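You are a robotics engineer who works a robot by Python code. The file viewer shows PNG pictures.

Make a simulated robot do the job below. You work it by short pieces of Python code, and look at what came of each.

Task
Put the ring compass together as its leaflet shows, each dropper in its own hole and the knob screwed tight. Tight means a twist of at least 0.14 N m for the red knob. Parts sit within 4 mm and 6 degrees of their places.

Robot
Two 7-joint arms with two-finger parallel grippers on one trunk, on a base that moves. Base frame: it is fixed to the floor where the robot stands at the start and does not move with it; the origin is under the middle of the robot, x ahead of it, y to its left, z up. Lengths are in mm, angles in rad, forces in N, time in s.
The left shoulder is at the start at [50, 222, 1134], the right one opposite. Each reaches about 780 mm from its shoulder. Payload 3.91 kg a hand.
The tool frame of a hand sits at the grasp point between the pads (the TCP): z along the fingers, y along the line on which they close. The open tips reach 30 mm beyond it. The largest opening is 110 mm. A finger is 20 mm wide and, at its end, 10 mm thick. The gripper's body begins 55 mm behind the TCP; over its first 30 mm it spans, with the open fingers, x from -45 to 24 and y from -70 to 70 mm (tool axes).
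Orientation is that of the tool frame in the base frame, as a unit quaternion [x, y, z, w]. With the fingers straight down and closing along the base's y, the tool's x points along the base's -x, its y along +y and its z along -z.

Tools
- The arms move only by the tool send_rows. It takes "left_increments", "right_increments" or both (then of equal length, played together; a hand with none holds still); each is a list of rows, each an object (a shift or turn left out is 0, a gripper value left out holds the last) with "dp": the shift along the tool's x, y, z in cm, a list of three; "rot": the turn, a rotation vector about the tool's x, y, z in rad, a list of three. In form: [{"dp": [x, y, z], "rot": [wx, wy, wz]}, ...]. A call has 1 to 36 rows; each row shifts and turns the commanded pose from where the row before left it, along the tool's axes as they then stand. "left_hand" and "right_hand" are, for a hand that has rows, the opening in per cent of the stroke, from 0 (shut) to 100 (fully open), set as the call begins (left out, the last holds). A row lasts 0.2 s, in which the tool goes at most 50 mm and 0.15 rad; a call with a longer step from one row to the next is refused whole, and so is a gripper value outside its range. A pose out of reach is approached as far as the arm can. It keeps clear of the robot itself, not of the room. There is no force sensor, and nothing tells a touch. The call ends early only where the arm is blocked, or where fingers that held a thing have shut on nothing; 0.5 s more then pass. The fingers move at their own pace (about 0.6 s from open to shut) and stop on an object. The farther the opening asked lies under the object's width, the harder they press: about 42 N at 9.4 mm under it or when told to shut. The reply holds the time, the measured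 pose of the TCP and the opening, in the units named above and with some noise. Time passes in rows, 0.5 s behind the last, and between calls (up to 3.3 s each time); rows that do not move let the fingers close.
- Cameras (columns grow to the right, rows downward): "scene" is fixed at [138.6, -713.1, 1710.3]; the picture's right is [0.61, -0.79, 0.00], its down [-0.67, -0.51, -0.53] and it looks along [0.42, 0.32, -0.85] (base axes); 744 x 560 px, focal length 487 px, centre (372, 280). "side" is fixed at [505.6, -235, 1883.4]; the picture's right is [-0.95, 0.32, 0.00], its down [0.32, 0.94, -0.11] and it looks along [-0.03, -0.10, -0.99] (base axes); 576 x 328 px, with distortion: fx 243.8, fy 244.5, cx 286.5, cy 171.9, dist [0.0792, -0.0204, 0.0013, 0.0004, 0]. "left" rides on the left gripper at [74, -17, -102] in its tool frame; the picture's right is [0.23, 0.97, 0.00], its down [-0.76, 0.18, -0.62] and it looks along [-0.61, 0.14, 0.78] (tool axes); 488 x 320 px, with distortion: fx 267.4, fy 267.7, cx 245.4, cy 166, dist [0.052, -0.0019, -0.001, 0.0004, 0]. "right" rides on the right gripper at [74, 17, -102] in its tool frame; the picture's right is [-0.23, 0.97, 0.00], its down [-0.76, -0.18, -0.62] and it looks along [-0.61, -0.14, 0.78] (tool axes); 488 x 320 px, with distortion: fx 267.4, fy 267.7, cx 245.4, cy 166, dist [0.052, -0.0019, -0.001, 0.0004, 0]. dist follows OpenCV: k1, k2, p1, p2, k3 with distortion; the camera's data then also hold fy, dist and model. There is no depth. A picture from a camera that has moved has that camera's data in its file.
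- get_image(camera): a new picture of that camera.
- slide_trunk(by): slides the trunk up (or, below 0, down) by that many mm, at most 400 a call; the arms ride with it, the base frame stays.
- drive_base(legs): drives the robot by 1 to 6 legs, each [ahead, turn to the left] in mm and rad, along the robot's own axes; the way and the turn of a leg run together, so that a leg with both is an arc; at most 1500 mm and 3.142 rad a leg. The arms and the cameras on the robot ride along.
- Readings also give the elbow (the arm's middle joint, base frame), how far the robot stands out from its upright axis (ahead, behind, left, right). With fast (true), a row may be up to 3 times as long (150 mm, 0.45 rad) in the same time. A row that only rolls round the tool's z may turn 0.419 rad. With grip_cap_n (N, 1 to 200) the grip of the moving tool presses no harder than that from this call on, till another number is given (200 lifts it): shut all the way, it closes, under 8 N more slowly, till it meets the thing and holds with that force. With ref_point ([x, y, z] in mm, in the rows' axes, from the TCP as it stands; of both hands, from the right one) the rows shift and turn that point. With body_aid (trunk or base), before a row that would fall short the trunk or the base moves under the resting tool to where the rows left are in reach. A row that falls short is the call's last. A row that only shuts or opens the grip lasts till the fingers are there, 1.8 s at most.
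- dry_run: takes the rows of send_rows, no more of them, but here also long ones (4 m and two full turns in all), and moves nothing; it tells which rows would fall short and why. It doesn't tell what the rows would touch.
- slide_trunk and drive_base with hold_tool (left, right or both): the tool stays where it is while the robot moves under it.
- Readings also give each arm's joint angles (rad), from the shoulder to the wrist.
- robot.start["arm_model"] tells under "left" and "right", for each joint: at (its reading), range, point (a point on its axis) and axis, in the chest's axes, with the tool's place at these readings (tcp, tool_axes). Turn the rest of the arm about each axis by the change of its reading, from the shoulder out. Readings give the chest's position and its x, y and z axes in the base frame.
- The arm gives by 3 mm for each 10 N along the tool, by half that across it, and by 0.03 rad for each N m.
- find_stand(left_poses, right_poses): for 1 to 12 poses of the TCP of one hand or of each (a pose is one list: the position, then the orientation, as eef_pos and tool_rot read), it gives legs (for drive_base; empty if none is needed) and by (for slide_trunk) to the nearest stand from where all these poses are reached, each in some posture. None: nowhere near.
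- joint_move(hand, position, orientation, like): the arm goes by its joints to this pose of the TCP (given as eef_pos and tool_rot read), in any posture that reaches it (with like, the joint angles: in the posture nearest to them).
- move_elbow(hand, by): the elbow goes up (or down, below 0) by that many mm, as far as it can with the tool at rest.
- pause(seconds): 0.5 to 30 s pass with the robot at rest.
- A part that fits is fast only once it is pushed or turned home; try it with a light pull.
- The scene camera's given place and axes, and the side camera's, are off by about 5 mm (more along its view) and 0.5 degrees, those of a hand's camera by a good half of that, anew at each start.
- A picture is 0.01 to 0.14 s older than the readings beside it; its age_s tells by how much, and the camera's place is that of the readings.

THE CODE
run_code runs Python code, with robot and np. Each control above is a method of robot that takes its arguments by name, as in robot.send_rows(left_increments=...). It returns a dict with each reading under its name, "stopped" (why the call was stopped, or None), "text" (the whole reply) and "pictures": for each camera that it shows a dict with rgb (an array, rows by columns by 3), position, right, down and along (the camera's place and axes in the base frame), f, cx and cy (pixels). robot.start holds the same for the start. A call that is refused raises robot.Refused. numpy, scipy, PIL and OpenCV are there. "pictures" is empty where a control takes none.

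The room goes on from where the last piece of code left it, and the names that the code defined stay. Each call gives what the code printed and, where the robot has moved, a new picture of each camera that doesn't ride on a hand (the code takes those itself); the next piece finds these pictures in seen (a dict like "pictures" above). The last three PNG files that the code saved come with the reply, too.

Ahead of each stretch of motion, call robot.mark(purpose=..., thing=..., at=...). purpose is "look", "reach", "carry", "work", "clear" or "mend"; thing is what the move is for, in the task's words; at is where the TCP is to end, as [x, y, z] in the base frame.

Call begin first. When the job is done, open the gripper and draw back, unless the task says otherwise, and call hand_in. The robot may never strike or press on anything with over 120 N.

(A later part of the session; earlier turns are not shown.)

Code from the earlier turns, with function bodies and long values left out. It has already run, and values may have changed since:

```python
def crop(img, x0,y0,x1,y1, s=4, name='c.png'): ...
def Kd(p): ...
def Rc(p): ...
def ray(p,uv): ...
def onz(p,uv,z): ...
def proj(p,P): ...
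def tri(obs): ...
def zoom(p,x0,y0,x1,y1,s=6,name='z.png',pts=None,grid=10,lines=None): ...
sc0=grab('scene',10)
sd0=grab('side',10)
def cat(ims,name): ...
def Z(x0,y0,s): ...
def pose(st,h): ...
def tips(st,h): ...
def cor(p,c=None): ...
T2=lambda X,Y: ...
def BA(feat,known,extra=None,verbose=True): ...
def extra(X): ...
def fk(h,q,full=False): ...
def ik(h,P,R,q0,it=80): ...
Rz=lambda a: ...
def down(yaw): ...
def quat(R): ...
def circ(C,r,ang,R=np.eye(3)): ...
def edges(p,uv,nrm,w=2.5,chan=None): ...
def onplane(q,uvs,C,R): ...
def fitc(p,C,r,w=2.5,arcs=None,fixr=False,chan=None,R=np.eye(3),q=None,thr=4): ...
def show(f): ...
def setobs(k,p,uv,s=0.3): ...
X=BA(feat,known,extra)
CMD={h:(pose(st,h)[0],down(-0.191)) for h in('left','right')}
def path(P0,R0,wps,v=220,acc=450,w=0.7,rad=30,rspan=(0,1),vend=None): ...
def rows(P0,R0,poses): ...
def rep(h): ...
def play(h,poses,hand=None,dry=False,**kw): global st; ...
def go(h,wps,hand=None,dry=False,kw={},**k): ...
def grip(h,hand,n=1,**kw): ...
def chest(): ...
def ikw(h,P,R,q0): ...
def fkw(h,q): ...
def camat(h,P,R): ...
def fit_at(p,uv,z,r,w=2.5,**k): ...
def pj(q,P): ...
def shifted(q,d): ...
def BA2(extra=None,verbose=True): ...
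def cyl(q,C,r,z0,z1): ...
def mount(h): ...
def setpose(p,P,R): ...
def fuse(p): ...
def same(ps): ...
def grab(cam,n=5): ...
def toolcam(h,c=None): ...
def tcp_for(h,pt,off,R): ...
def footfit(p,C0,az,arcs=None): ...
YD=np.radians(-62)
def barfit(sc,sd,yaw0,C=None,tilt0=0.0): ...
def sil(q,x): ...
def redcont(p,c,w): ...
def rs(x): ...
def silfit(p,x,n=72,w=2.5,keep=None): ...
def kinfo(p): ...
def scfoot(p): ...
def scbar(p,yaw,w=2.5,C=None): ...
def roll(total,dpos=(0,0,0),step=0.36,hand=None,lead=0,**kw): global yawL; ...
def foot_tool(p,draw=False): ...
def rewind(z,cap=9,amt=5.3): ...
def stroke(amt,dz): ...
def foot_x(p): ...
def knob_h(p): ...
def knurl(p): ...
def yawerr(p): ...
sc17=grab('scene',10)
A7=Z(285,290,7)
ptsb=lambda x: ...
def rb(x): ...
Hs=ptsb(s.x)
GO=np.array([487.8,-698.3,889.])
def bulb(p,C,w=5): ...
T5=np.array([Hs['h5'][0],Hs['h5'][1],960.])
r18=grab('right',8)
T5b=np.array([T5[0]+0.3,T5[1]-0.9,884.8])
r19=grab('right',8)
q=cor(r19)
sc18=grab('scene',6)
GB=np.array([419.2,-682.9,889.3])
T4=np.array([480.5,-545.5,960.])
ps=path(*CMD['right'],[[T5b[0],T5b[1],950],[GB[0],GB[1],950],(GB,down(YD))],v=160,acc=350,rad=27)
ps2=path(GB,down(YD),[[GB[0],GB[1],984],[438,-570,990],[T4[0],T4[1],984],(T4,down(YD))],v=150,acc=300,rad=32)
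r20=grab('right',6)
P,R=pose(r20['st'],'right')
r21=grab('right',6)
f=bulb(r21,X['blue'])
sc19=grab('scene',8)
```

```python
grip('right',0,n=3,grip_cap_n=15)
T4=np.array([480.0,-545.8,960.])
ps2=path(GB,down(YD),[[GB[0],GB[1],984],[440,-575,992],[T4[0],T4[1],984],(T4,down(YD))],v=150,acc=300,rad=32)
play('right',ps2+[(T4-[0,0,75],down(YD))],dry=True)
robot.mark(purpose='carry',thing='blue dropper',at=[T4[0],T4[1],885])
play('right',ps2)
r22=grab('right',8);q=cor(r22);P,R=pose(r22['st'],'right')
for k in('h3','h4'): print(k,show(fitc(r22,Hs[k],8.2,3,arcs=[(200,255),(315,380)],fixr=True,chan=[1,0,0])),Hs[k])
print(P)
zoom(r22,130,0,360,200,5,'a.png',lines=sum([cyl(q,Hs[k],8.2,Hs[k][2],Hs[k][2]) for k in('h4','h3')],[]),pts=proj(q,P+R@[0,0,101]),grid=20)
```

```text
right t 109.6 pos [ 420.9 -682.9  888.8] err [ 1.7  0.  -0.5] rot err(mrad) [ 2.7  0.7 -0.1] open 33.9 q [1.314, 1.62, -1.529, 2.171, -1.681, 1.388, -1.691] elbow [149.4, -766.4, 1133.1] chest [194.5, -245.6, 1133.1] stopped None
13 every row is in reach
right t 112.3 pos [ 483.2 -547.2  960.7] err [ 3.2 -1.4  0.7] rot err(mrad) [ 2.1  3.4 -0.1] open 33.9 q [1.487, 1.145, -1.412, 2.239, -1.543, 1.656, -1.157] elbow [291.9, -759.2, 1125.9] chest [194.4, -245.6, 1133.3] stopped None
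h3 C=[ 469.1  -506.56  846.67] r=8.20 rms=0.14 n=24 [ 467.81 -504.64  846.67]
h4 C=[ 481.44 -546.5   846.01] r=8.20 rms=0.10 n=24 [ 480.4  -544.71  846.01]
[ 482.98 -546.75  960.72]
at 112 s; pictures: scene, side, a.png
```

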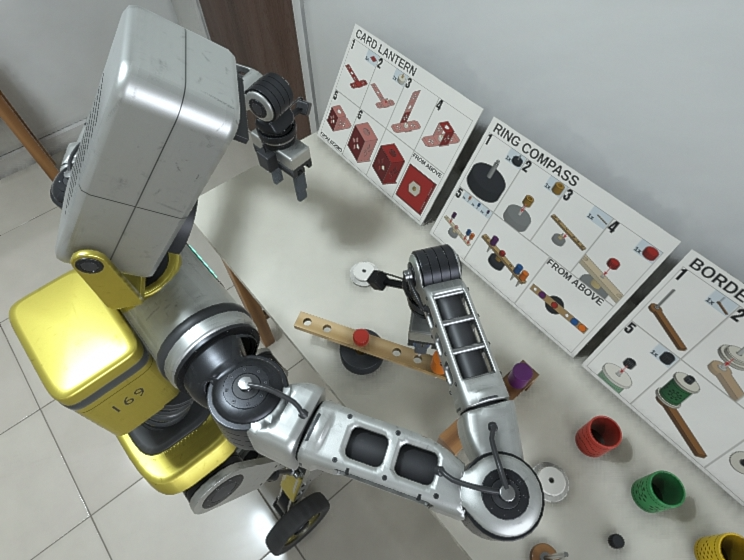

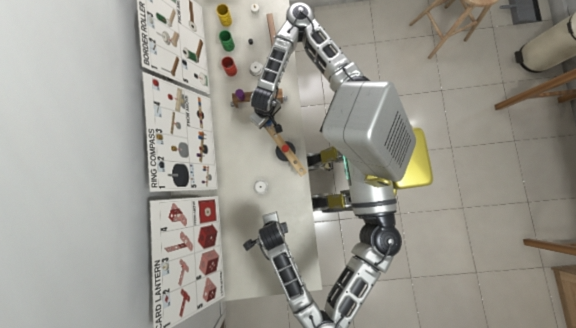

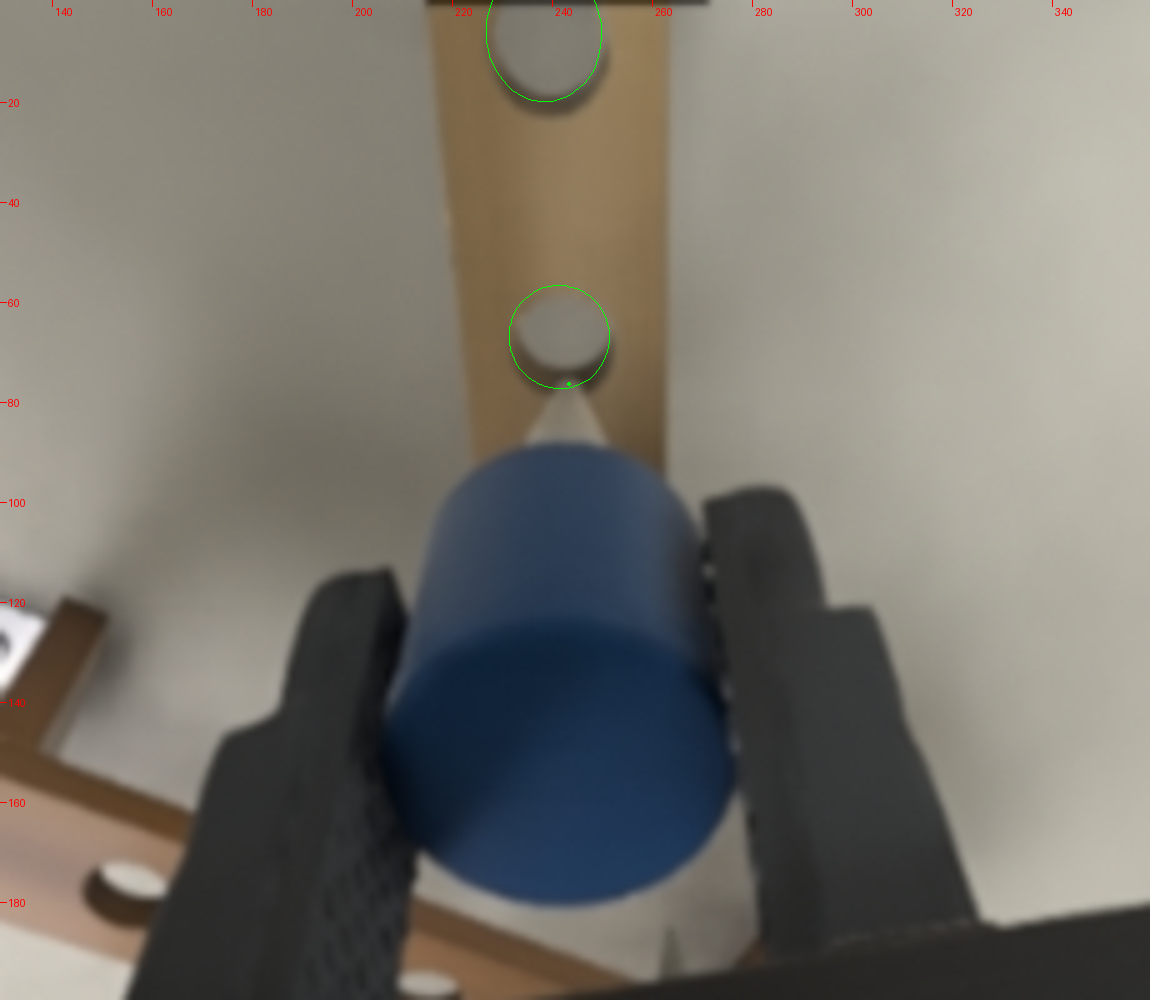

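```python
T4b=np.array([T4[0]-1.0,T4[1]+1.0,885.7])
go('right',[[T4b[0],T4b[1],950],(T4b,down(YD))],v=60,acc=110,rad=4)
r23=grab('right',8);q=cor(r23);P,R=pose(r23['st'],'right'); f=bulb(r23,P+[0,0,0.6],3)
sc20=grab('scene',6); print(scfoot(sc20))
print(show(fitc(r23,Hs['h3'],8.2,3,arcs=[(200,380)],fixr=True,chan=[1,0,0])))
zoom(r23,130,0,360,220,4,'a.png',lines=sum([cyl(q,Hs[k],8.2,Hs[k][2],Hs[k][2]) for k in('h3',)],[]),grid=20)
cat([zoom(p,290,290,460,400,4,None) for p in(sc19,sc20)],'b.png')
```

```text
right t 114.5 pos [ 479.7 -545.6  883.8] err [ 0.7 -0.8 -1.9] rot err(mrad) [ 1.   1.7 -0.1] open 33.9 q [1.332, 1.143, -1.534, 2.227, -1.759, 1.487, -1.162] elbow [286.6, -758.9, 1104.9] chest [193.8, -245.7, 1135.4] stopped None
C=[ 479.58 -546.83  884.83] r=17.51 rms=0.20 n=67 in tool [-1.18 -0.52 -0.6 ]
[ 446.68 -435.57  780.  ]
C=[ 467.22 -505.43  846.67] r=8.20 rms=0.10 n=36
at 114 s; pictures: scene, side, a.png, b.png
```

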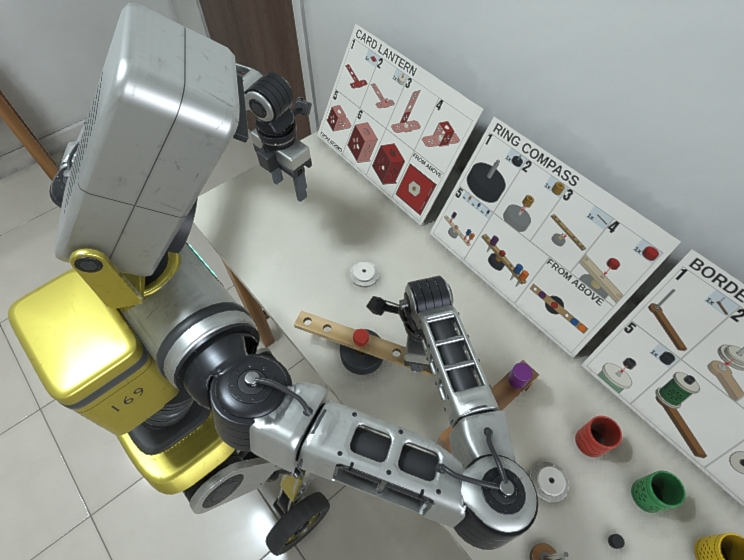

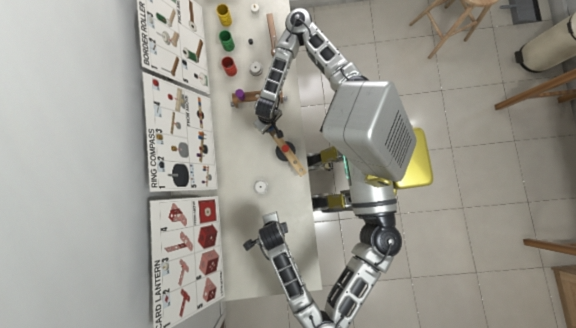

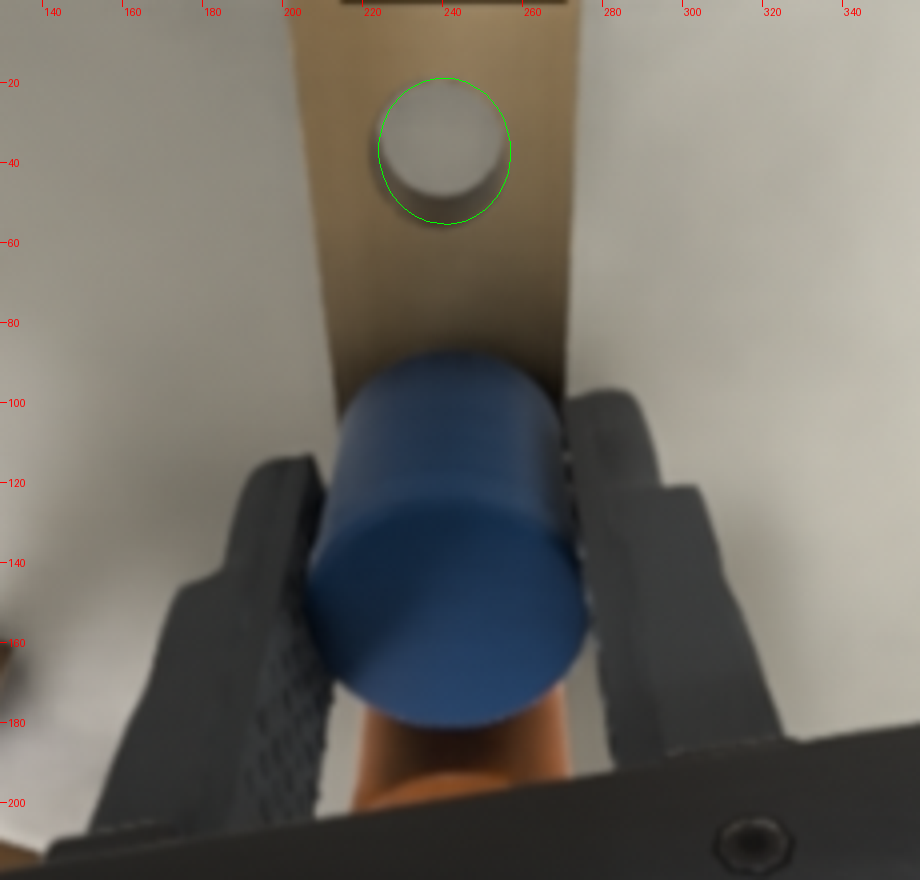

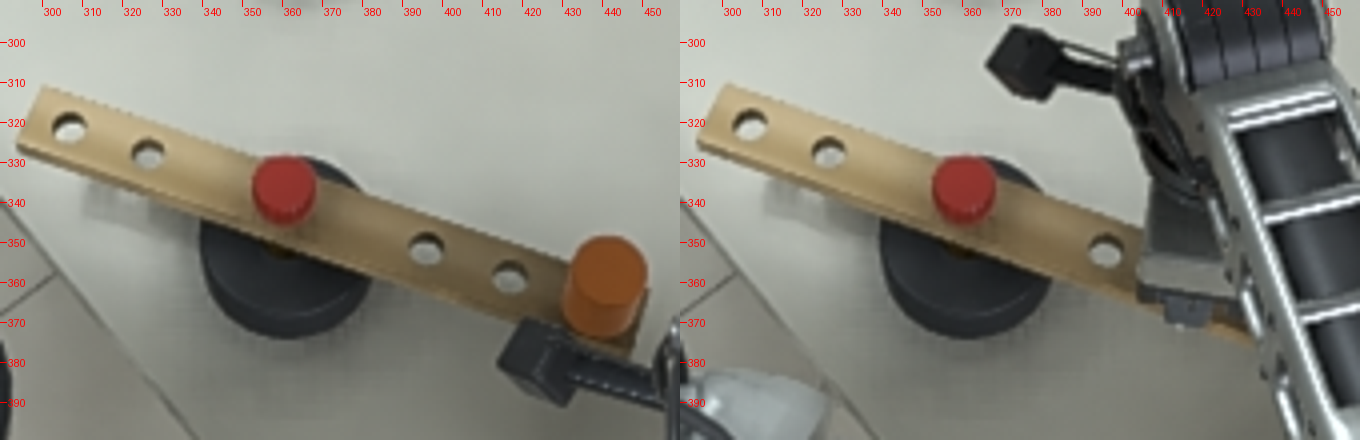

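```python
GP=np.array([555.8,-713.6,889.3]); T2h=np.array([424.8,-367.5,962.])
ps=path(*CMD['right'],[[T4b[0],T4b[1],955],[GP[0],GP[1],955],(GP,down(YD))],v=170,acc=350,rad=30)
ps2=path(GP,down(YD),[[GP[0],GP[1],990],[520,-540,1012],[T2h[0],T2h[1],990],(T2h,down(YD))],v=190,acc=300,rad=38)
play('right',ps+ps2+[(T2h-[0,0,35],down(YD)),(T2h-[0,0,75],down(YD))],dry=True)
robot.mark(purpose='clear',thing='blue dropper',at=[T4b[0],T4b[1],940])
grip('right',50,n=1)
robot.mark(purpose='reach',thing='purple dropper',at=GP.tolist())
play('right',ps)
r24=grab('right',6);f=bulb(r24,X['purple'])
sc21=grab('scene',8);sd21=grab('side',8);l14=grab('left',6)
cat([zoom(r24,130,0,360,200,2.8,None,pts=f['e'],grid=20),zoom(l14,340,120,488,230,4,None,grid=20)],'a.png')
zoom(sc21,285,290,465,400,7,'b.png',pts=proj(cor(sc21),list(Hs.values())))
```

```text
30 every row is in reach
right t 115.0 pos [ 479.6 -545.7  883.7] err [ 0.6 -0.9 -2. ] rot err(mrad) [ 1.   1.7 -0.1] open 54.8 q [1.33, 1.143, -1.534, 2.229, -1.759, 1.487, -1.161] elbow [286.6, -758.9, 1104.9] chest [193.8, -245.7, 1135.4] stopped None
right t 117.8 pos [ 554.6 -713.1  889.7] err [-1.2  0.5  0.4] rot err(mrad) [ 2.7  0.7 -0.1] open 54.8 q [1.379, 1.192, -1.501, 1.623, -1.644, 1.466, -1.82] elbow [274.5, -764.4, 1110.5] chest [194.5, -247.0, 1133.8] stopped None
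C=[ 555.11 -714.89  889.4 ] r=17.31 rms=0.08 n=64 in tool [-1.92 -1.03  0.4 ]
at 118 s; pictures: scene, side, a.png, b.png
```

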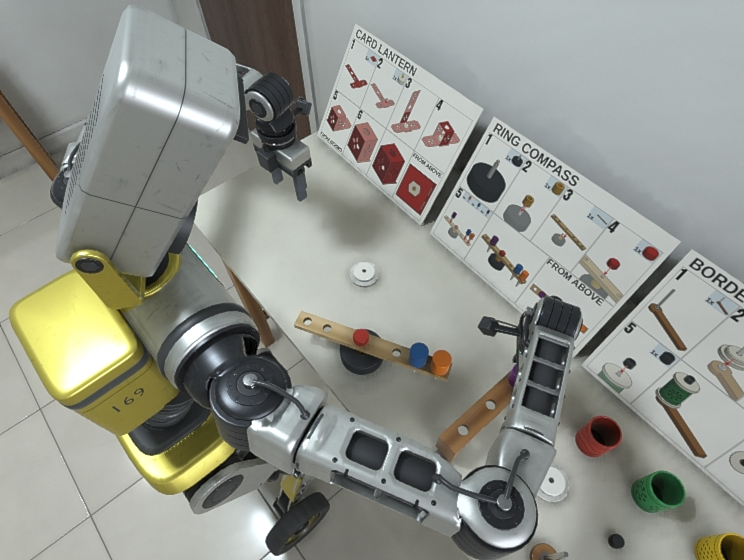

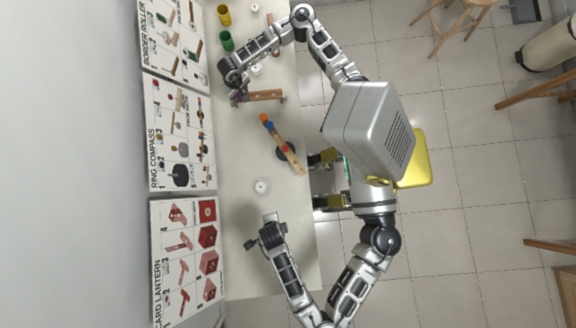

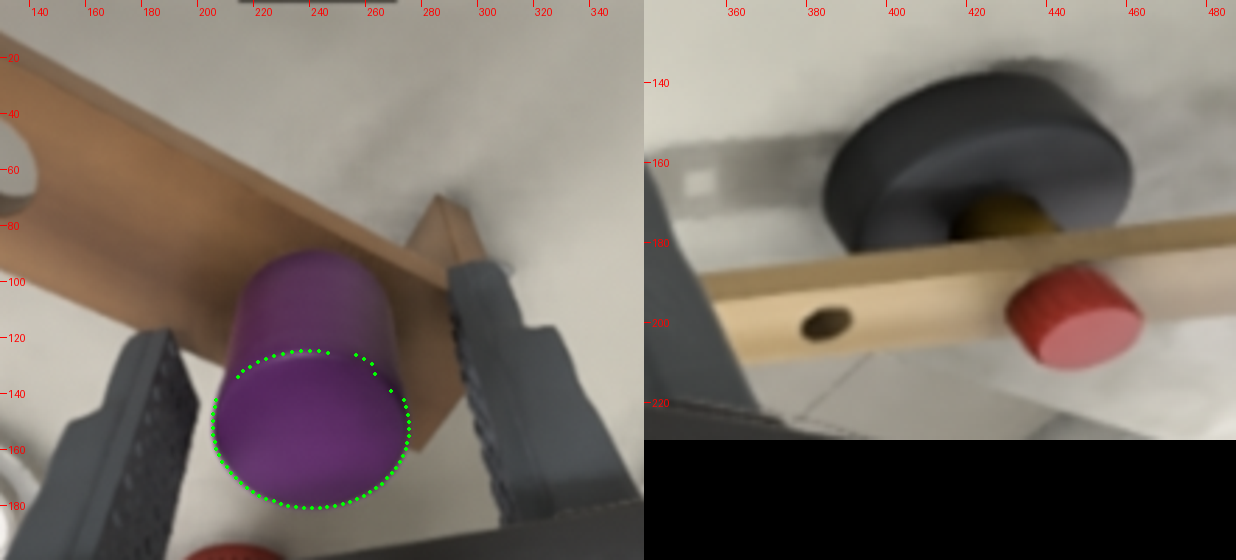

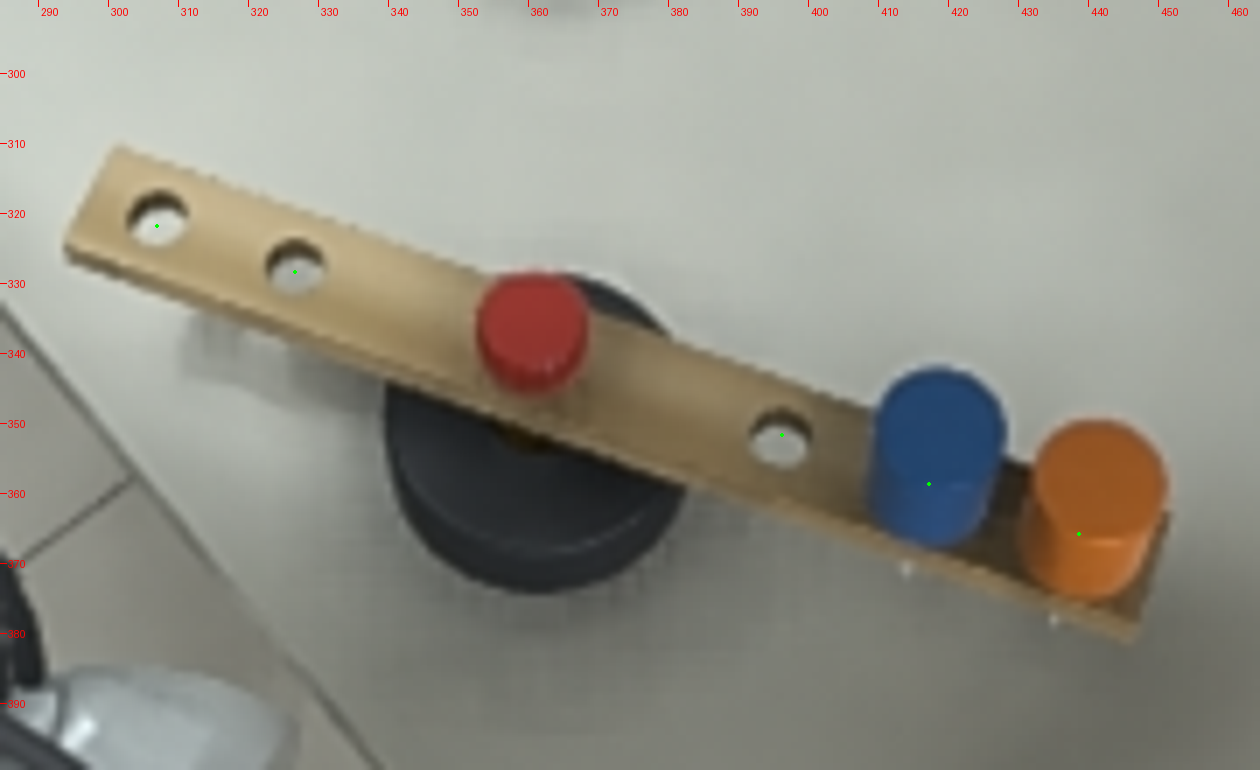

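```python
grip('right',0,n=3,grip_cap_n=15)
H2=onz(cor(sc21),A7(296,267),849);print(H2)
T2h=np.array([H2[0]-1.2,H2[1]+1.5,963.])
ps2=path(GP,down(YD),[[GP[0],GP[1],990],[535,-530,1012],[T2h[0],T2h[1],992],(T2h,down(YD))],v=190,acc=300,rad=38)
robot.mark(purpose='carry',thing='purple dropper',at=[T2h[0],T2h[1],889])
play('right',ps2)
r25=grab('right',8);q=cor(r25);P,R=pose(r25['st'],'right')
fh2=fitc(r25,H2,8.2,3,arcs=[(200,255),(315,380)],fixr=True,chan=[1,0,0]);print(show(fh2))
f=bulb(r25,P-[0,0,0.4],4);print(P)
zoom(r25,130,0,360,200,5,'a.png',lines=cyl(q,fh2['C'],8.2,849,849),pts=proj(q,P+R@[-1.9,-0.2,102.4]),grid=20)
```

```text
right t 120.2 pos [ 554.5 -713.2  889.6] err [-1.3  0.4  0.3] rot err(mrad) [ 2.7  0.7 -0.1] open 33.9 q [1.377, 1.192, -1.501, 1.623, -1.646, 1.466, -1.82] elbow [274.5, -764.4, 1110.5] chest [194.5, -247.0, 1133.8] stopped None
[ 426.01 -366.59  849.  ]
right t 124.0 pos [ 428.1 -367.2  962.5] err [ 3.29 -2.11 -0.5 ] rot err(mrad) [ 1.   1.7 -0.1] open 33.9 q [1.574, 0.531, -1.485, 2.396, -1.504, 1.625, -0.384] elbow [439.3, -654.1, 1136.6] chest [193.5, -245.6, 1132.9] stopped None
C=[ 426.94 -368.22  849.  ] r=8.20 rms=0.07 n=24
C=[ 428.45 -368.94  962.3 ] r=17.19 rms=0.06 n=68 in tool [-2.1  -0.38  0.39]
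[ 427.8  -366.91  962.7 ]
at 124 s; pictures: scene, side, a.png
```

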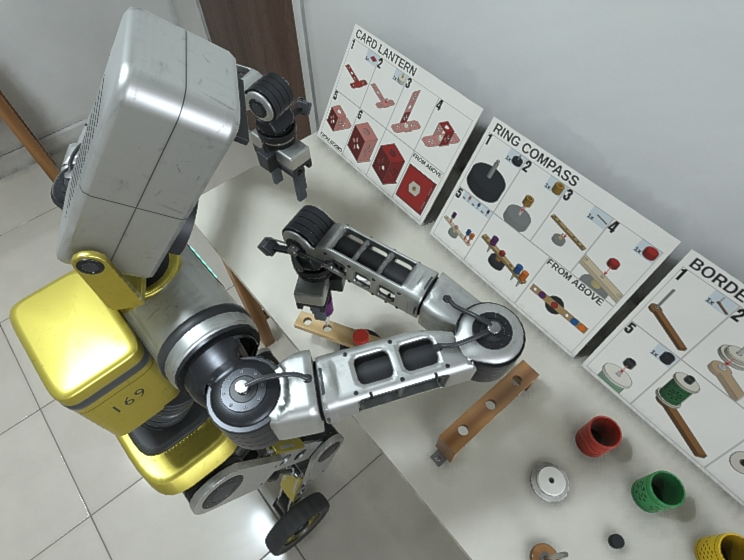

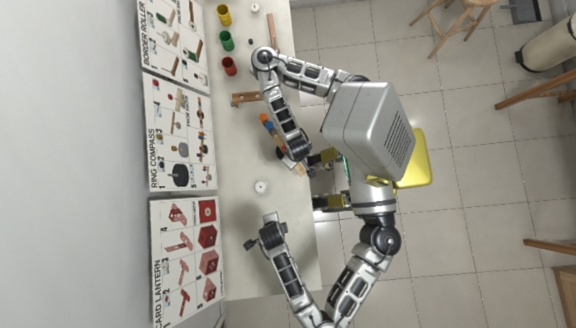

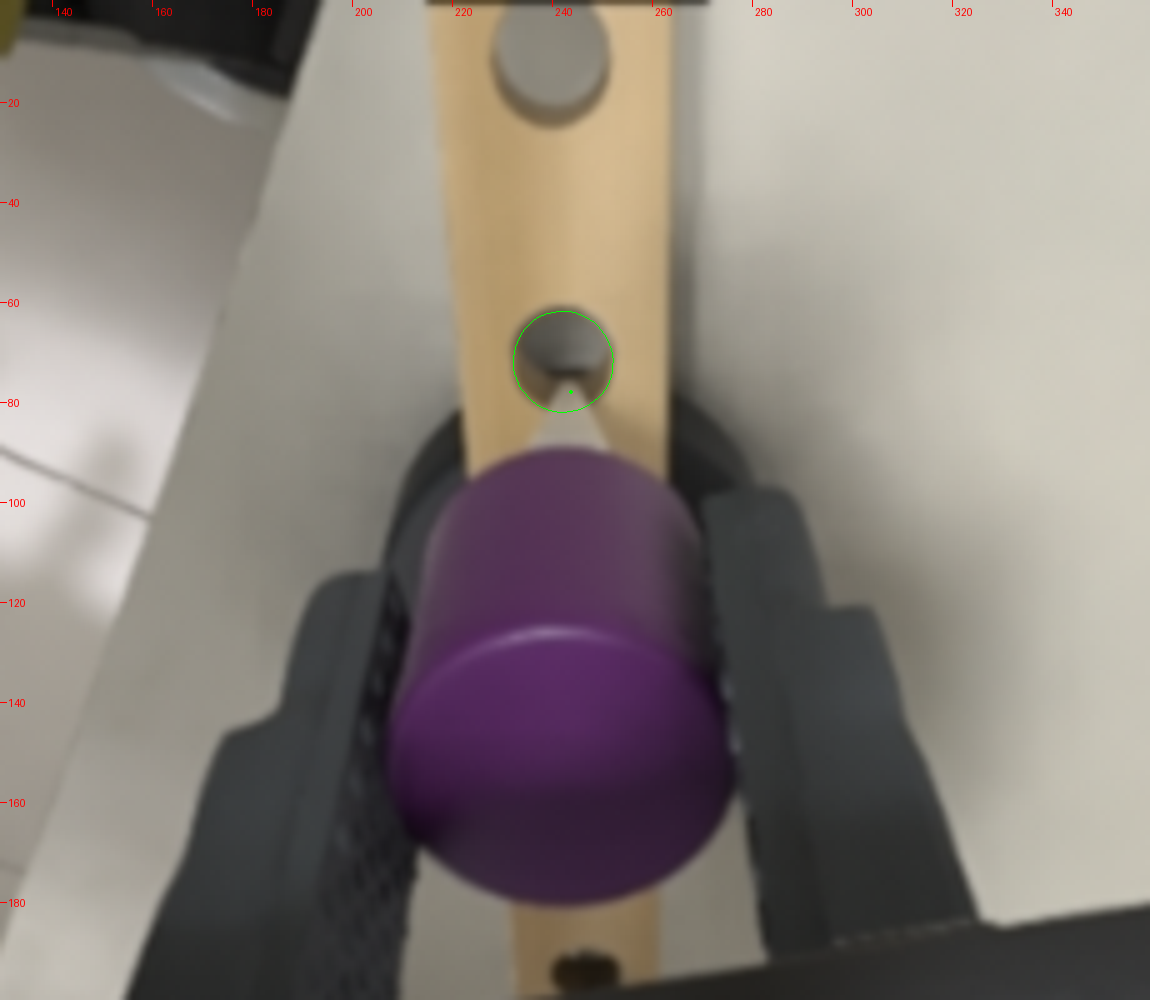

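```python
T2b=np.array([T2h[0]-1.0,T2h[1]+0.4,889.6])
go('right',[[T2b[0],T2b[1],953],(T2b,down(YD))],v=60,acc=110,rad=4)
r26=grab('right',8);q=cor(r26);P,R=pose(r26['st'],'right'); f=bulb(r26,P-[0,0,0.4],3)
print(show(fitc(r26,Hs['h1']+[1.5,.5,0],8.2,3,arcs=[(200,380)],chan=[1,0,0])))
l15=grab('left',6)
cat([zoom(r26,130,0,360,220,2.8,None,grid=20),zoom(l15,340,120,488,230,4,None,grid=20)],'a.png')
```

```text
right t 126.0 pos [ 424.6 -365.9  889.4] err [ 0.79 -1.21 -0.2 ] rot err(mrad) [2.7 0.7 1.6] open 33.9 q [1.417, 0.527, -1.667, 2.384, -1.787, 1.546, -0.387] elbow [434.7, -651.2, 1088.7] chest [193.5, -245.6, 1132.9] stopped None
C=[ 425.16 -367.61  889.07] r=17.25 rms=0.15 n=65 in tool [-2.11 -0.41  0.39]
C=[ 412.78 -326.32  849.59] r=8.68 rms=0.05 n=36
at 126 s; pictures: scene, side, a.png
```

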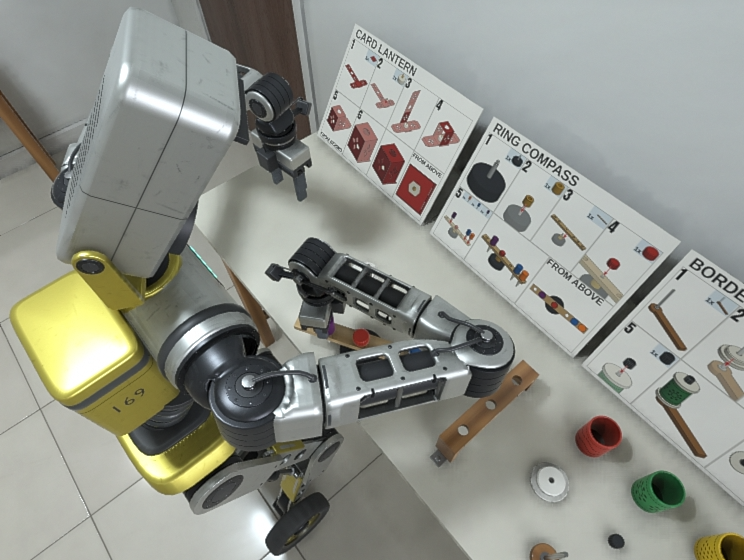

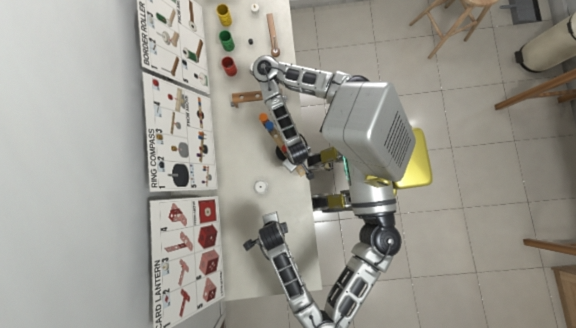

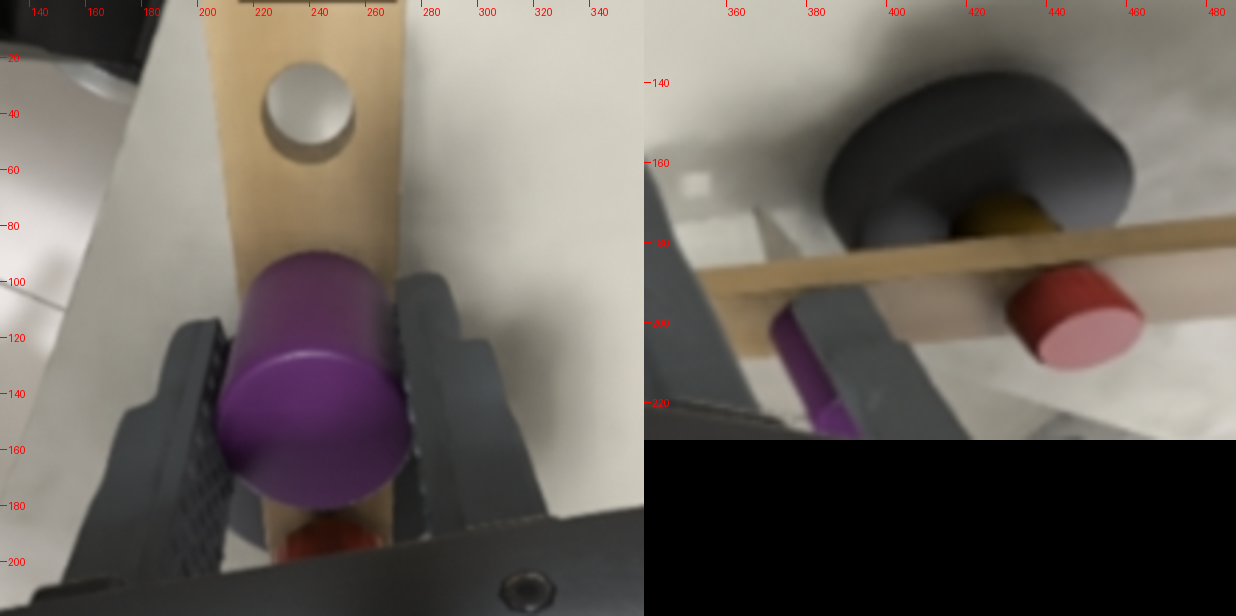

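```python
PR=np.array([520,-690,1020.])
ps=path(*CMD['right'],[[T2b[0],T2b[1],995],(PR,down(YD))],v=200,acc=350,rad=50)
play('right',ps,dry=True)
robot.mark(purpose='clear',thing='purple dropper',at=PR.tolist())
grip('right',60,n=1)
r27=grab('right',6);P,R=pose(r27['st'],'right');f=bulb(r27,P-[0,0,0.4],4)
play('right',ps)
scF=grab('scene',10);sdF=grab('side',10);lF=grab('left',8)
zoom(scF,285,290,465,400,7,'a.png')
cat([zoom(sdF,245,105,325,190,7,None),zoom(lF,340,120,488,240,4.5,None,grid=20)],'b.png')
```

```text
14 every row is in reach
right t 126.6 pos [ 424.6 -365.9  889.4] err [ 0.79 -1.21 -0.2 ] rot err(mrad) [ 1.   1.7 -0.1] open 65.7 q [1.417, 0.529, -1.667, 2.384, -1.787, 1.546, -0.387] elbow [434.7, -651.2, 1088.7] chest [193.5, -245.6, 1132.9] stopped None
C=[ 425.49 -368.72  889.07] r=18.19 rms=0.22 n=30 in tool [-3.25 -0.63  0.39]
right t 129.8 pos [ 519.3 -692.6 1021.6] err [-0.7 -2.6  1.6] rot err(mrad) [ 3.8  2.4 -0.1] open 65.7 q [1.538, 1.278, -1.286, 1.808, -1.515, 1.819, -1.716] elbow [250.4, -769.2, 1140.1] chest [194.6, -246.9, 1138.5] stopped None
at 130 s; pictures: scene, side, a.png, b.png
```

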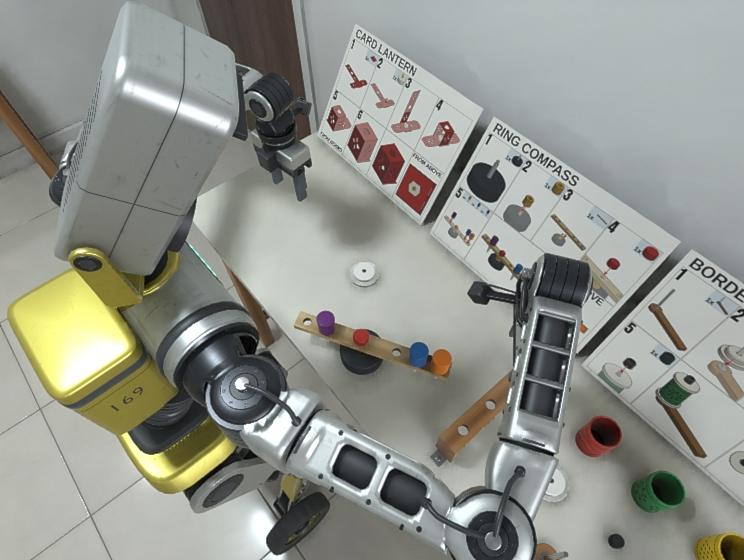

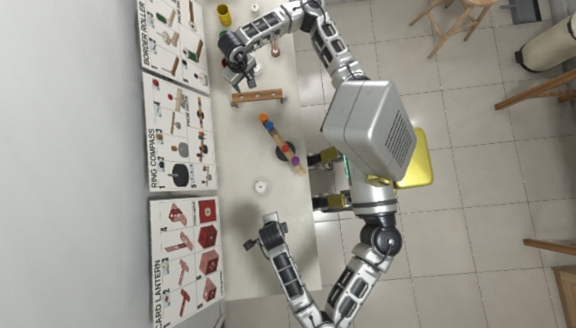

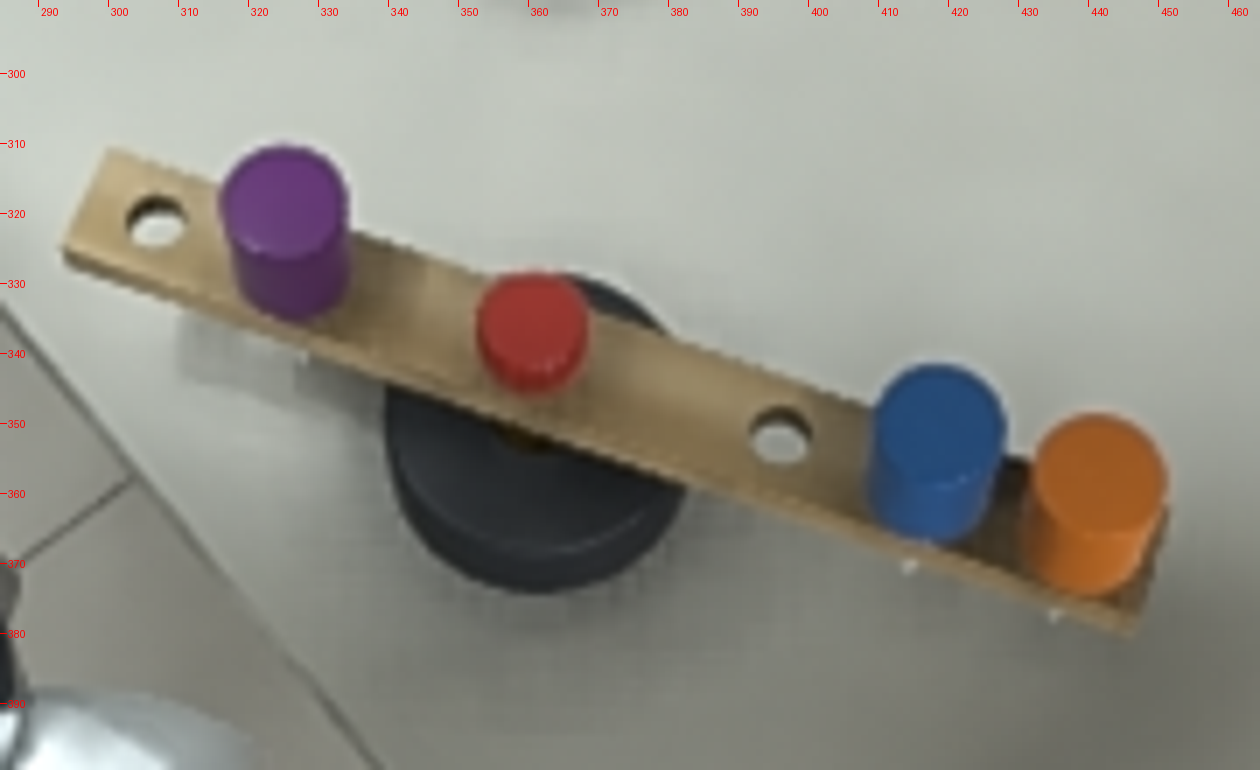

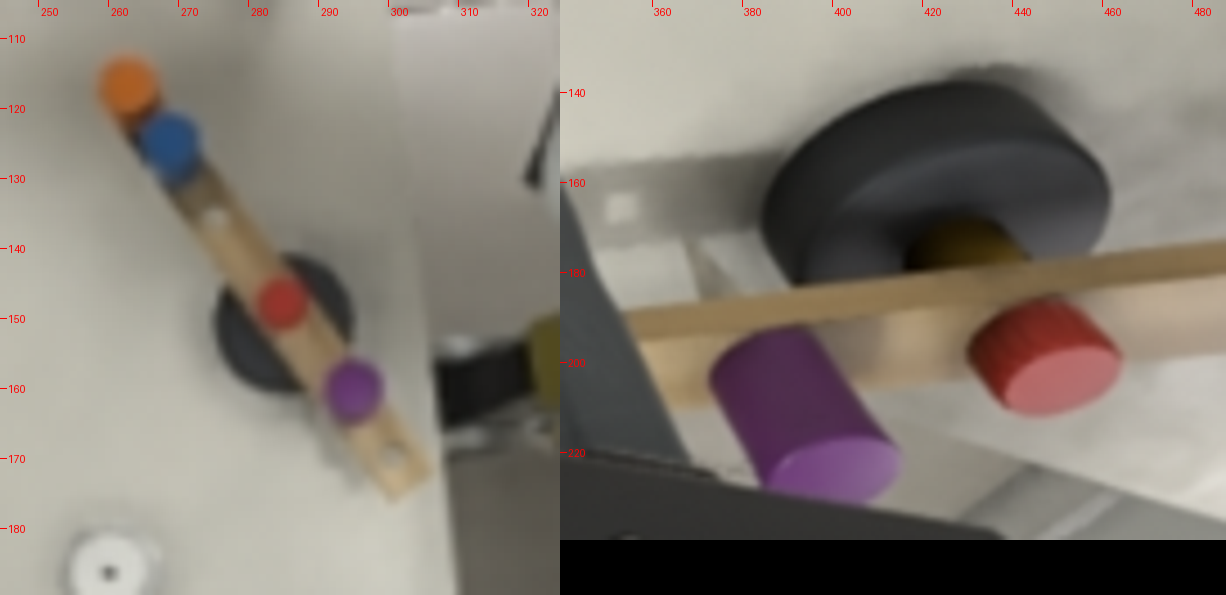

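```python
res={}
for k,a,b,r,z in(('purple',A7(284,200),B7s:=Z(245,105,7)(354,389),17,889),('knob',A7(532,322),Z(245,105,7)(282,303),15.4,865),('blue',A7(939,424),Z(245,105,7)(169,142),17,886),('orange',A7(1099,476),Z(245,105,7)(128,87),17,885)):
    fa=fit_at(scF,a,z,r,1.5); obs=[(cor(scF),fa['uv']),(cor(sdF),b)]
    Pk,e=tri(obs); res[k]=Pk; print(k,Pk,e)
for k in('purple','blue','orange'): print(k,'from pivot',np.linalg.norm(res[k][:2]-res['knob'][:2]).round(1))
print('foot',scfoot(sc0),scfoot(scF))
cat([zoom(sd0,130,0,330,320,3,None,grid=0),zoom(sdF,130,0,330,320,3,None,grid=0)],'a.png')
```

```text
purple [ 424.93 -367.78  891.19] [0.1, 0.1]
knob [ 447.09 -434.97  864.99] [0.0, 0.0]
blue [ 480.88 -544.76  884.99] [0.2, 0.2]
orange [ 493.93 -585.35  883.49] [0.3, 0.3]
purple from pivot 70.8
blue from pivot 114.9
orange from pivot 157.5
foot [ 446.59 -435.74  780.  ] [ 446.72 -435.62  780.  ]
at 130 s; pictures: a.png
```

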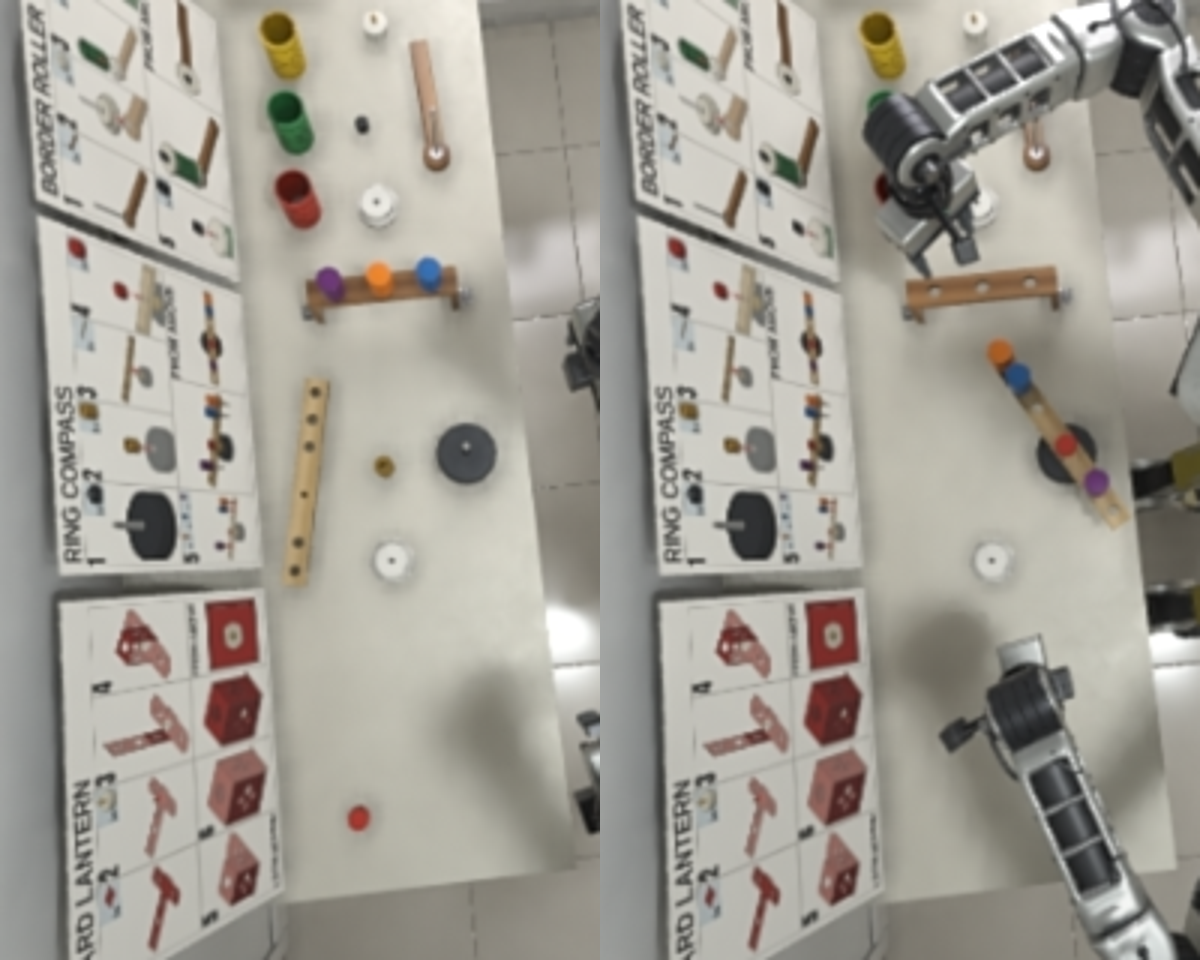

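Request:
hand_in()

```text
Handed in.
```

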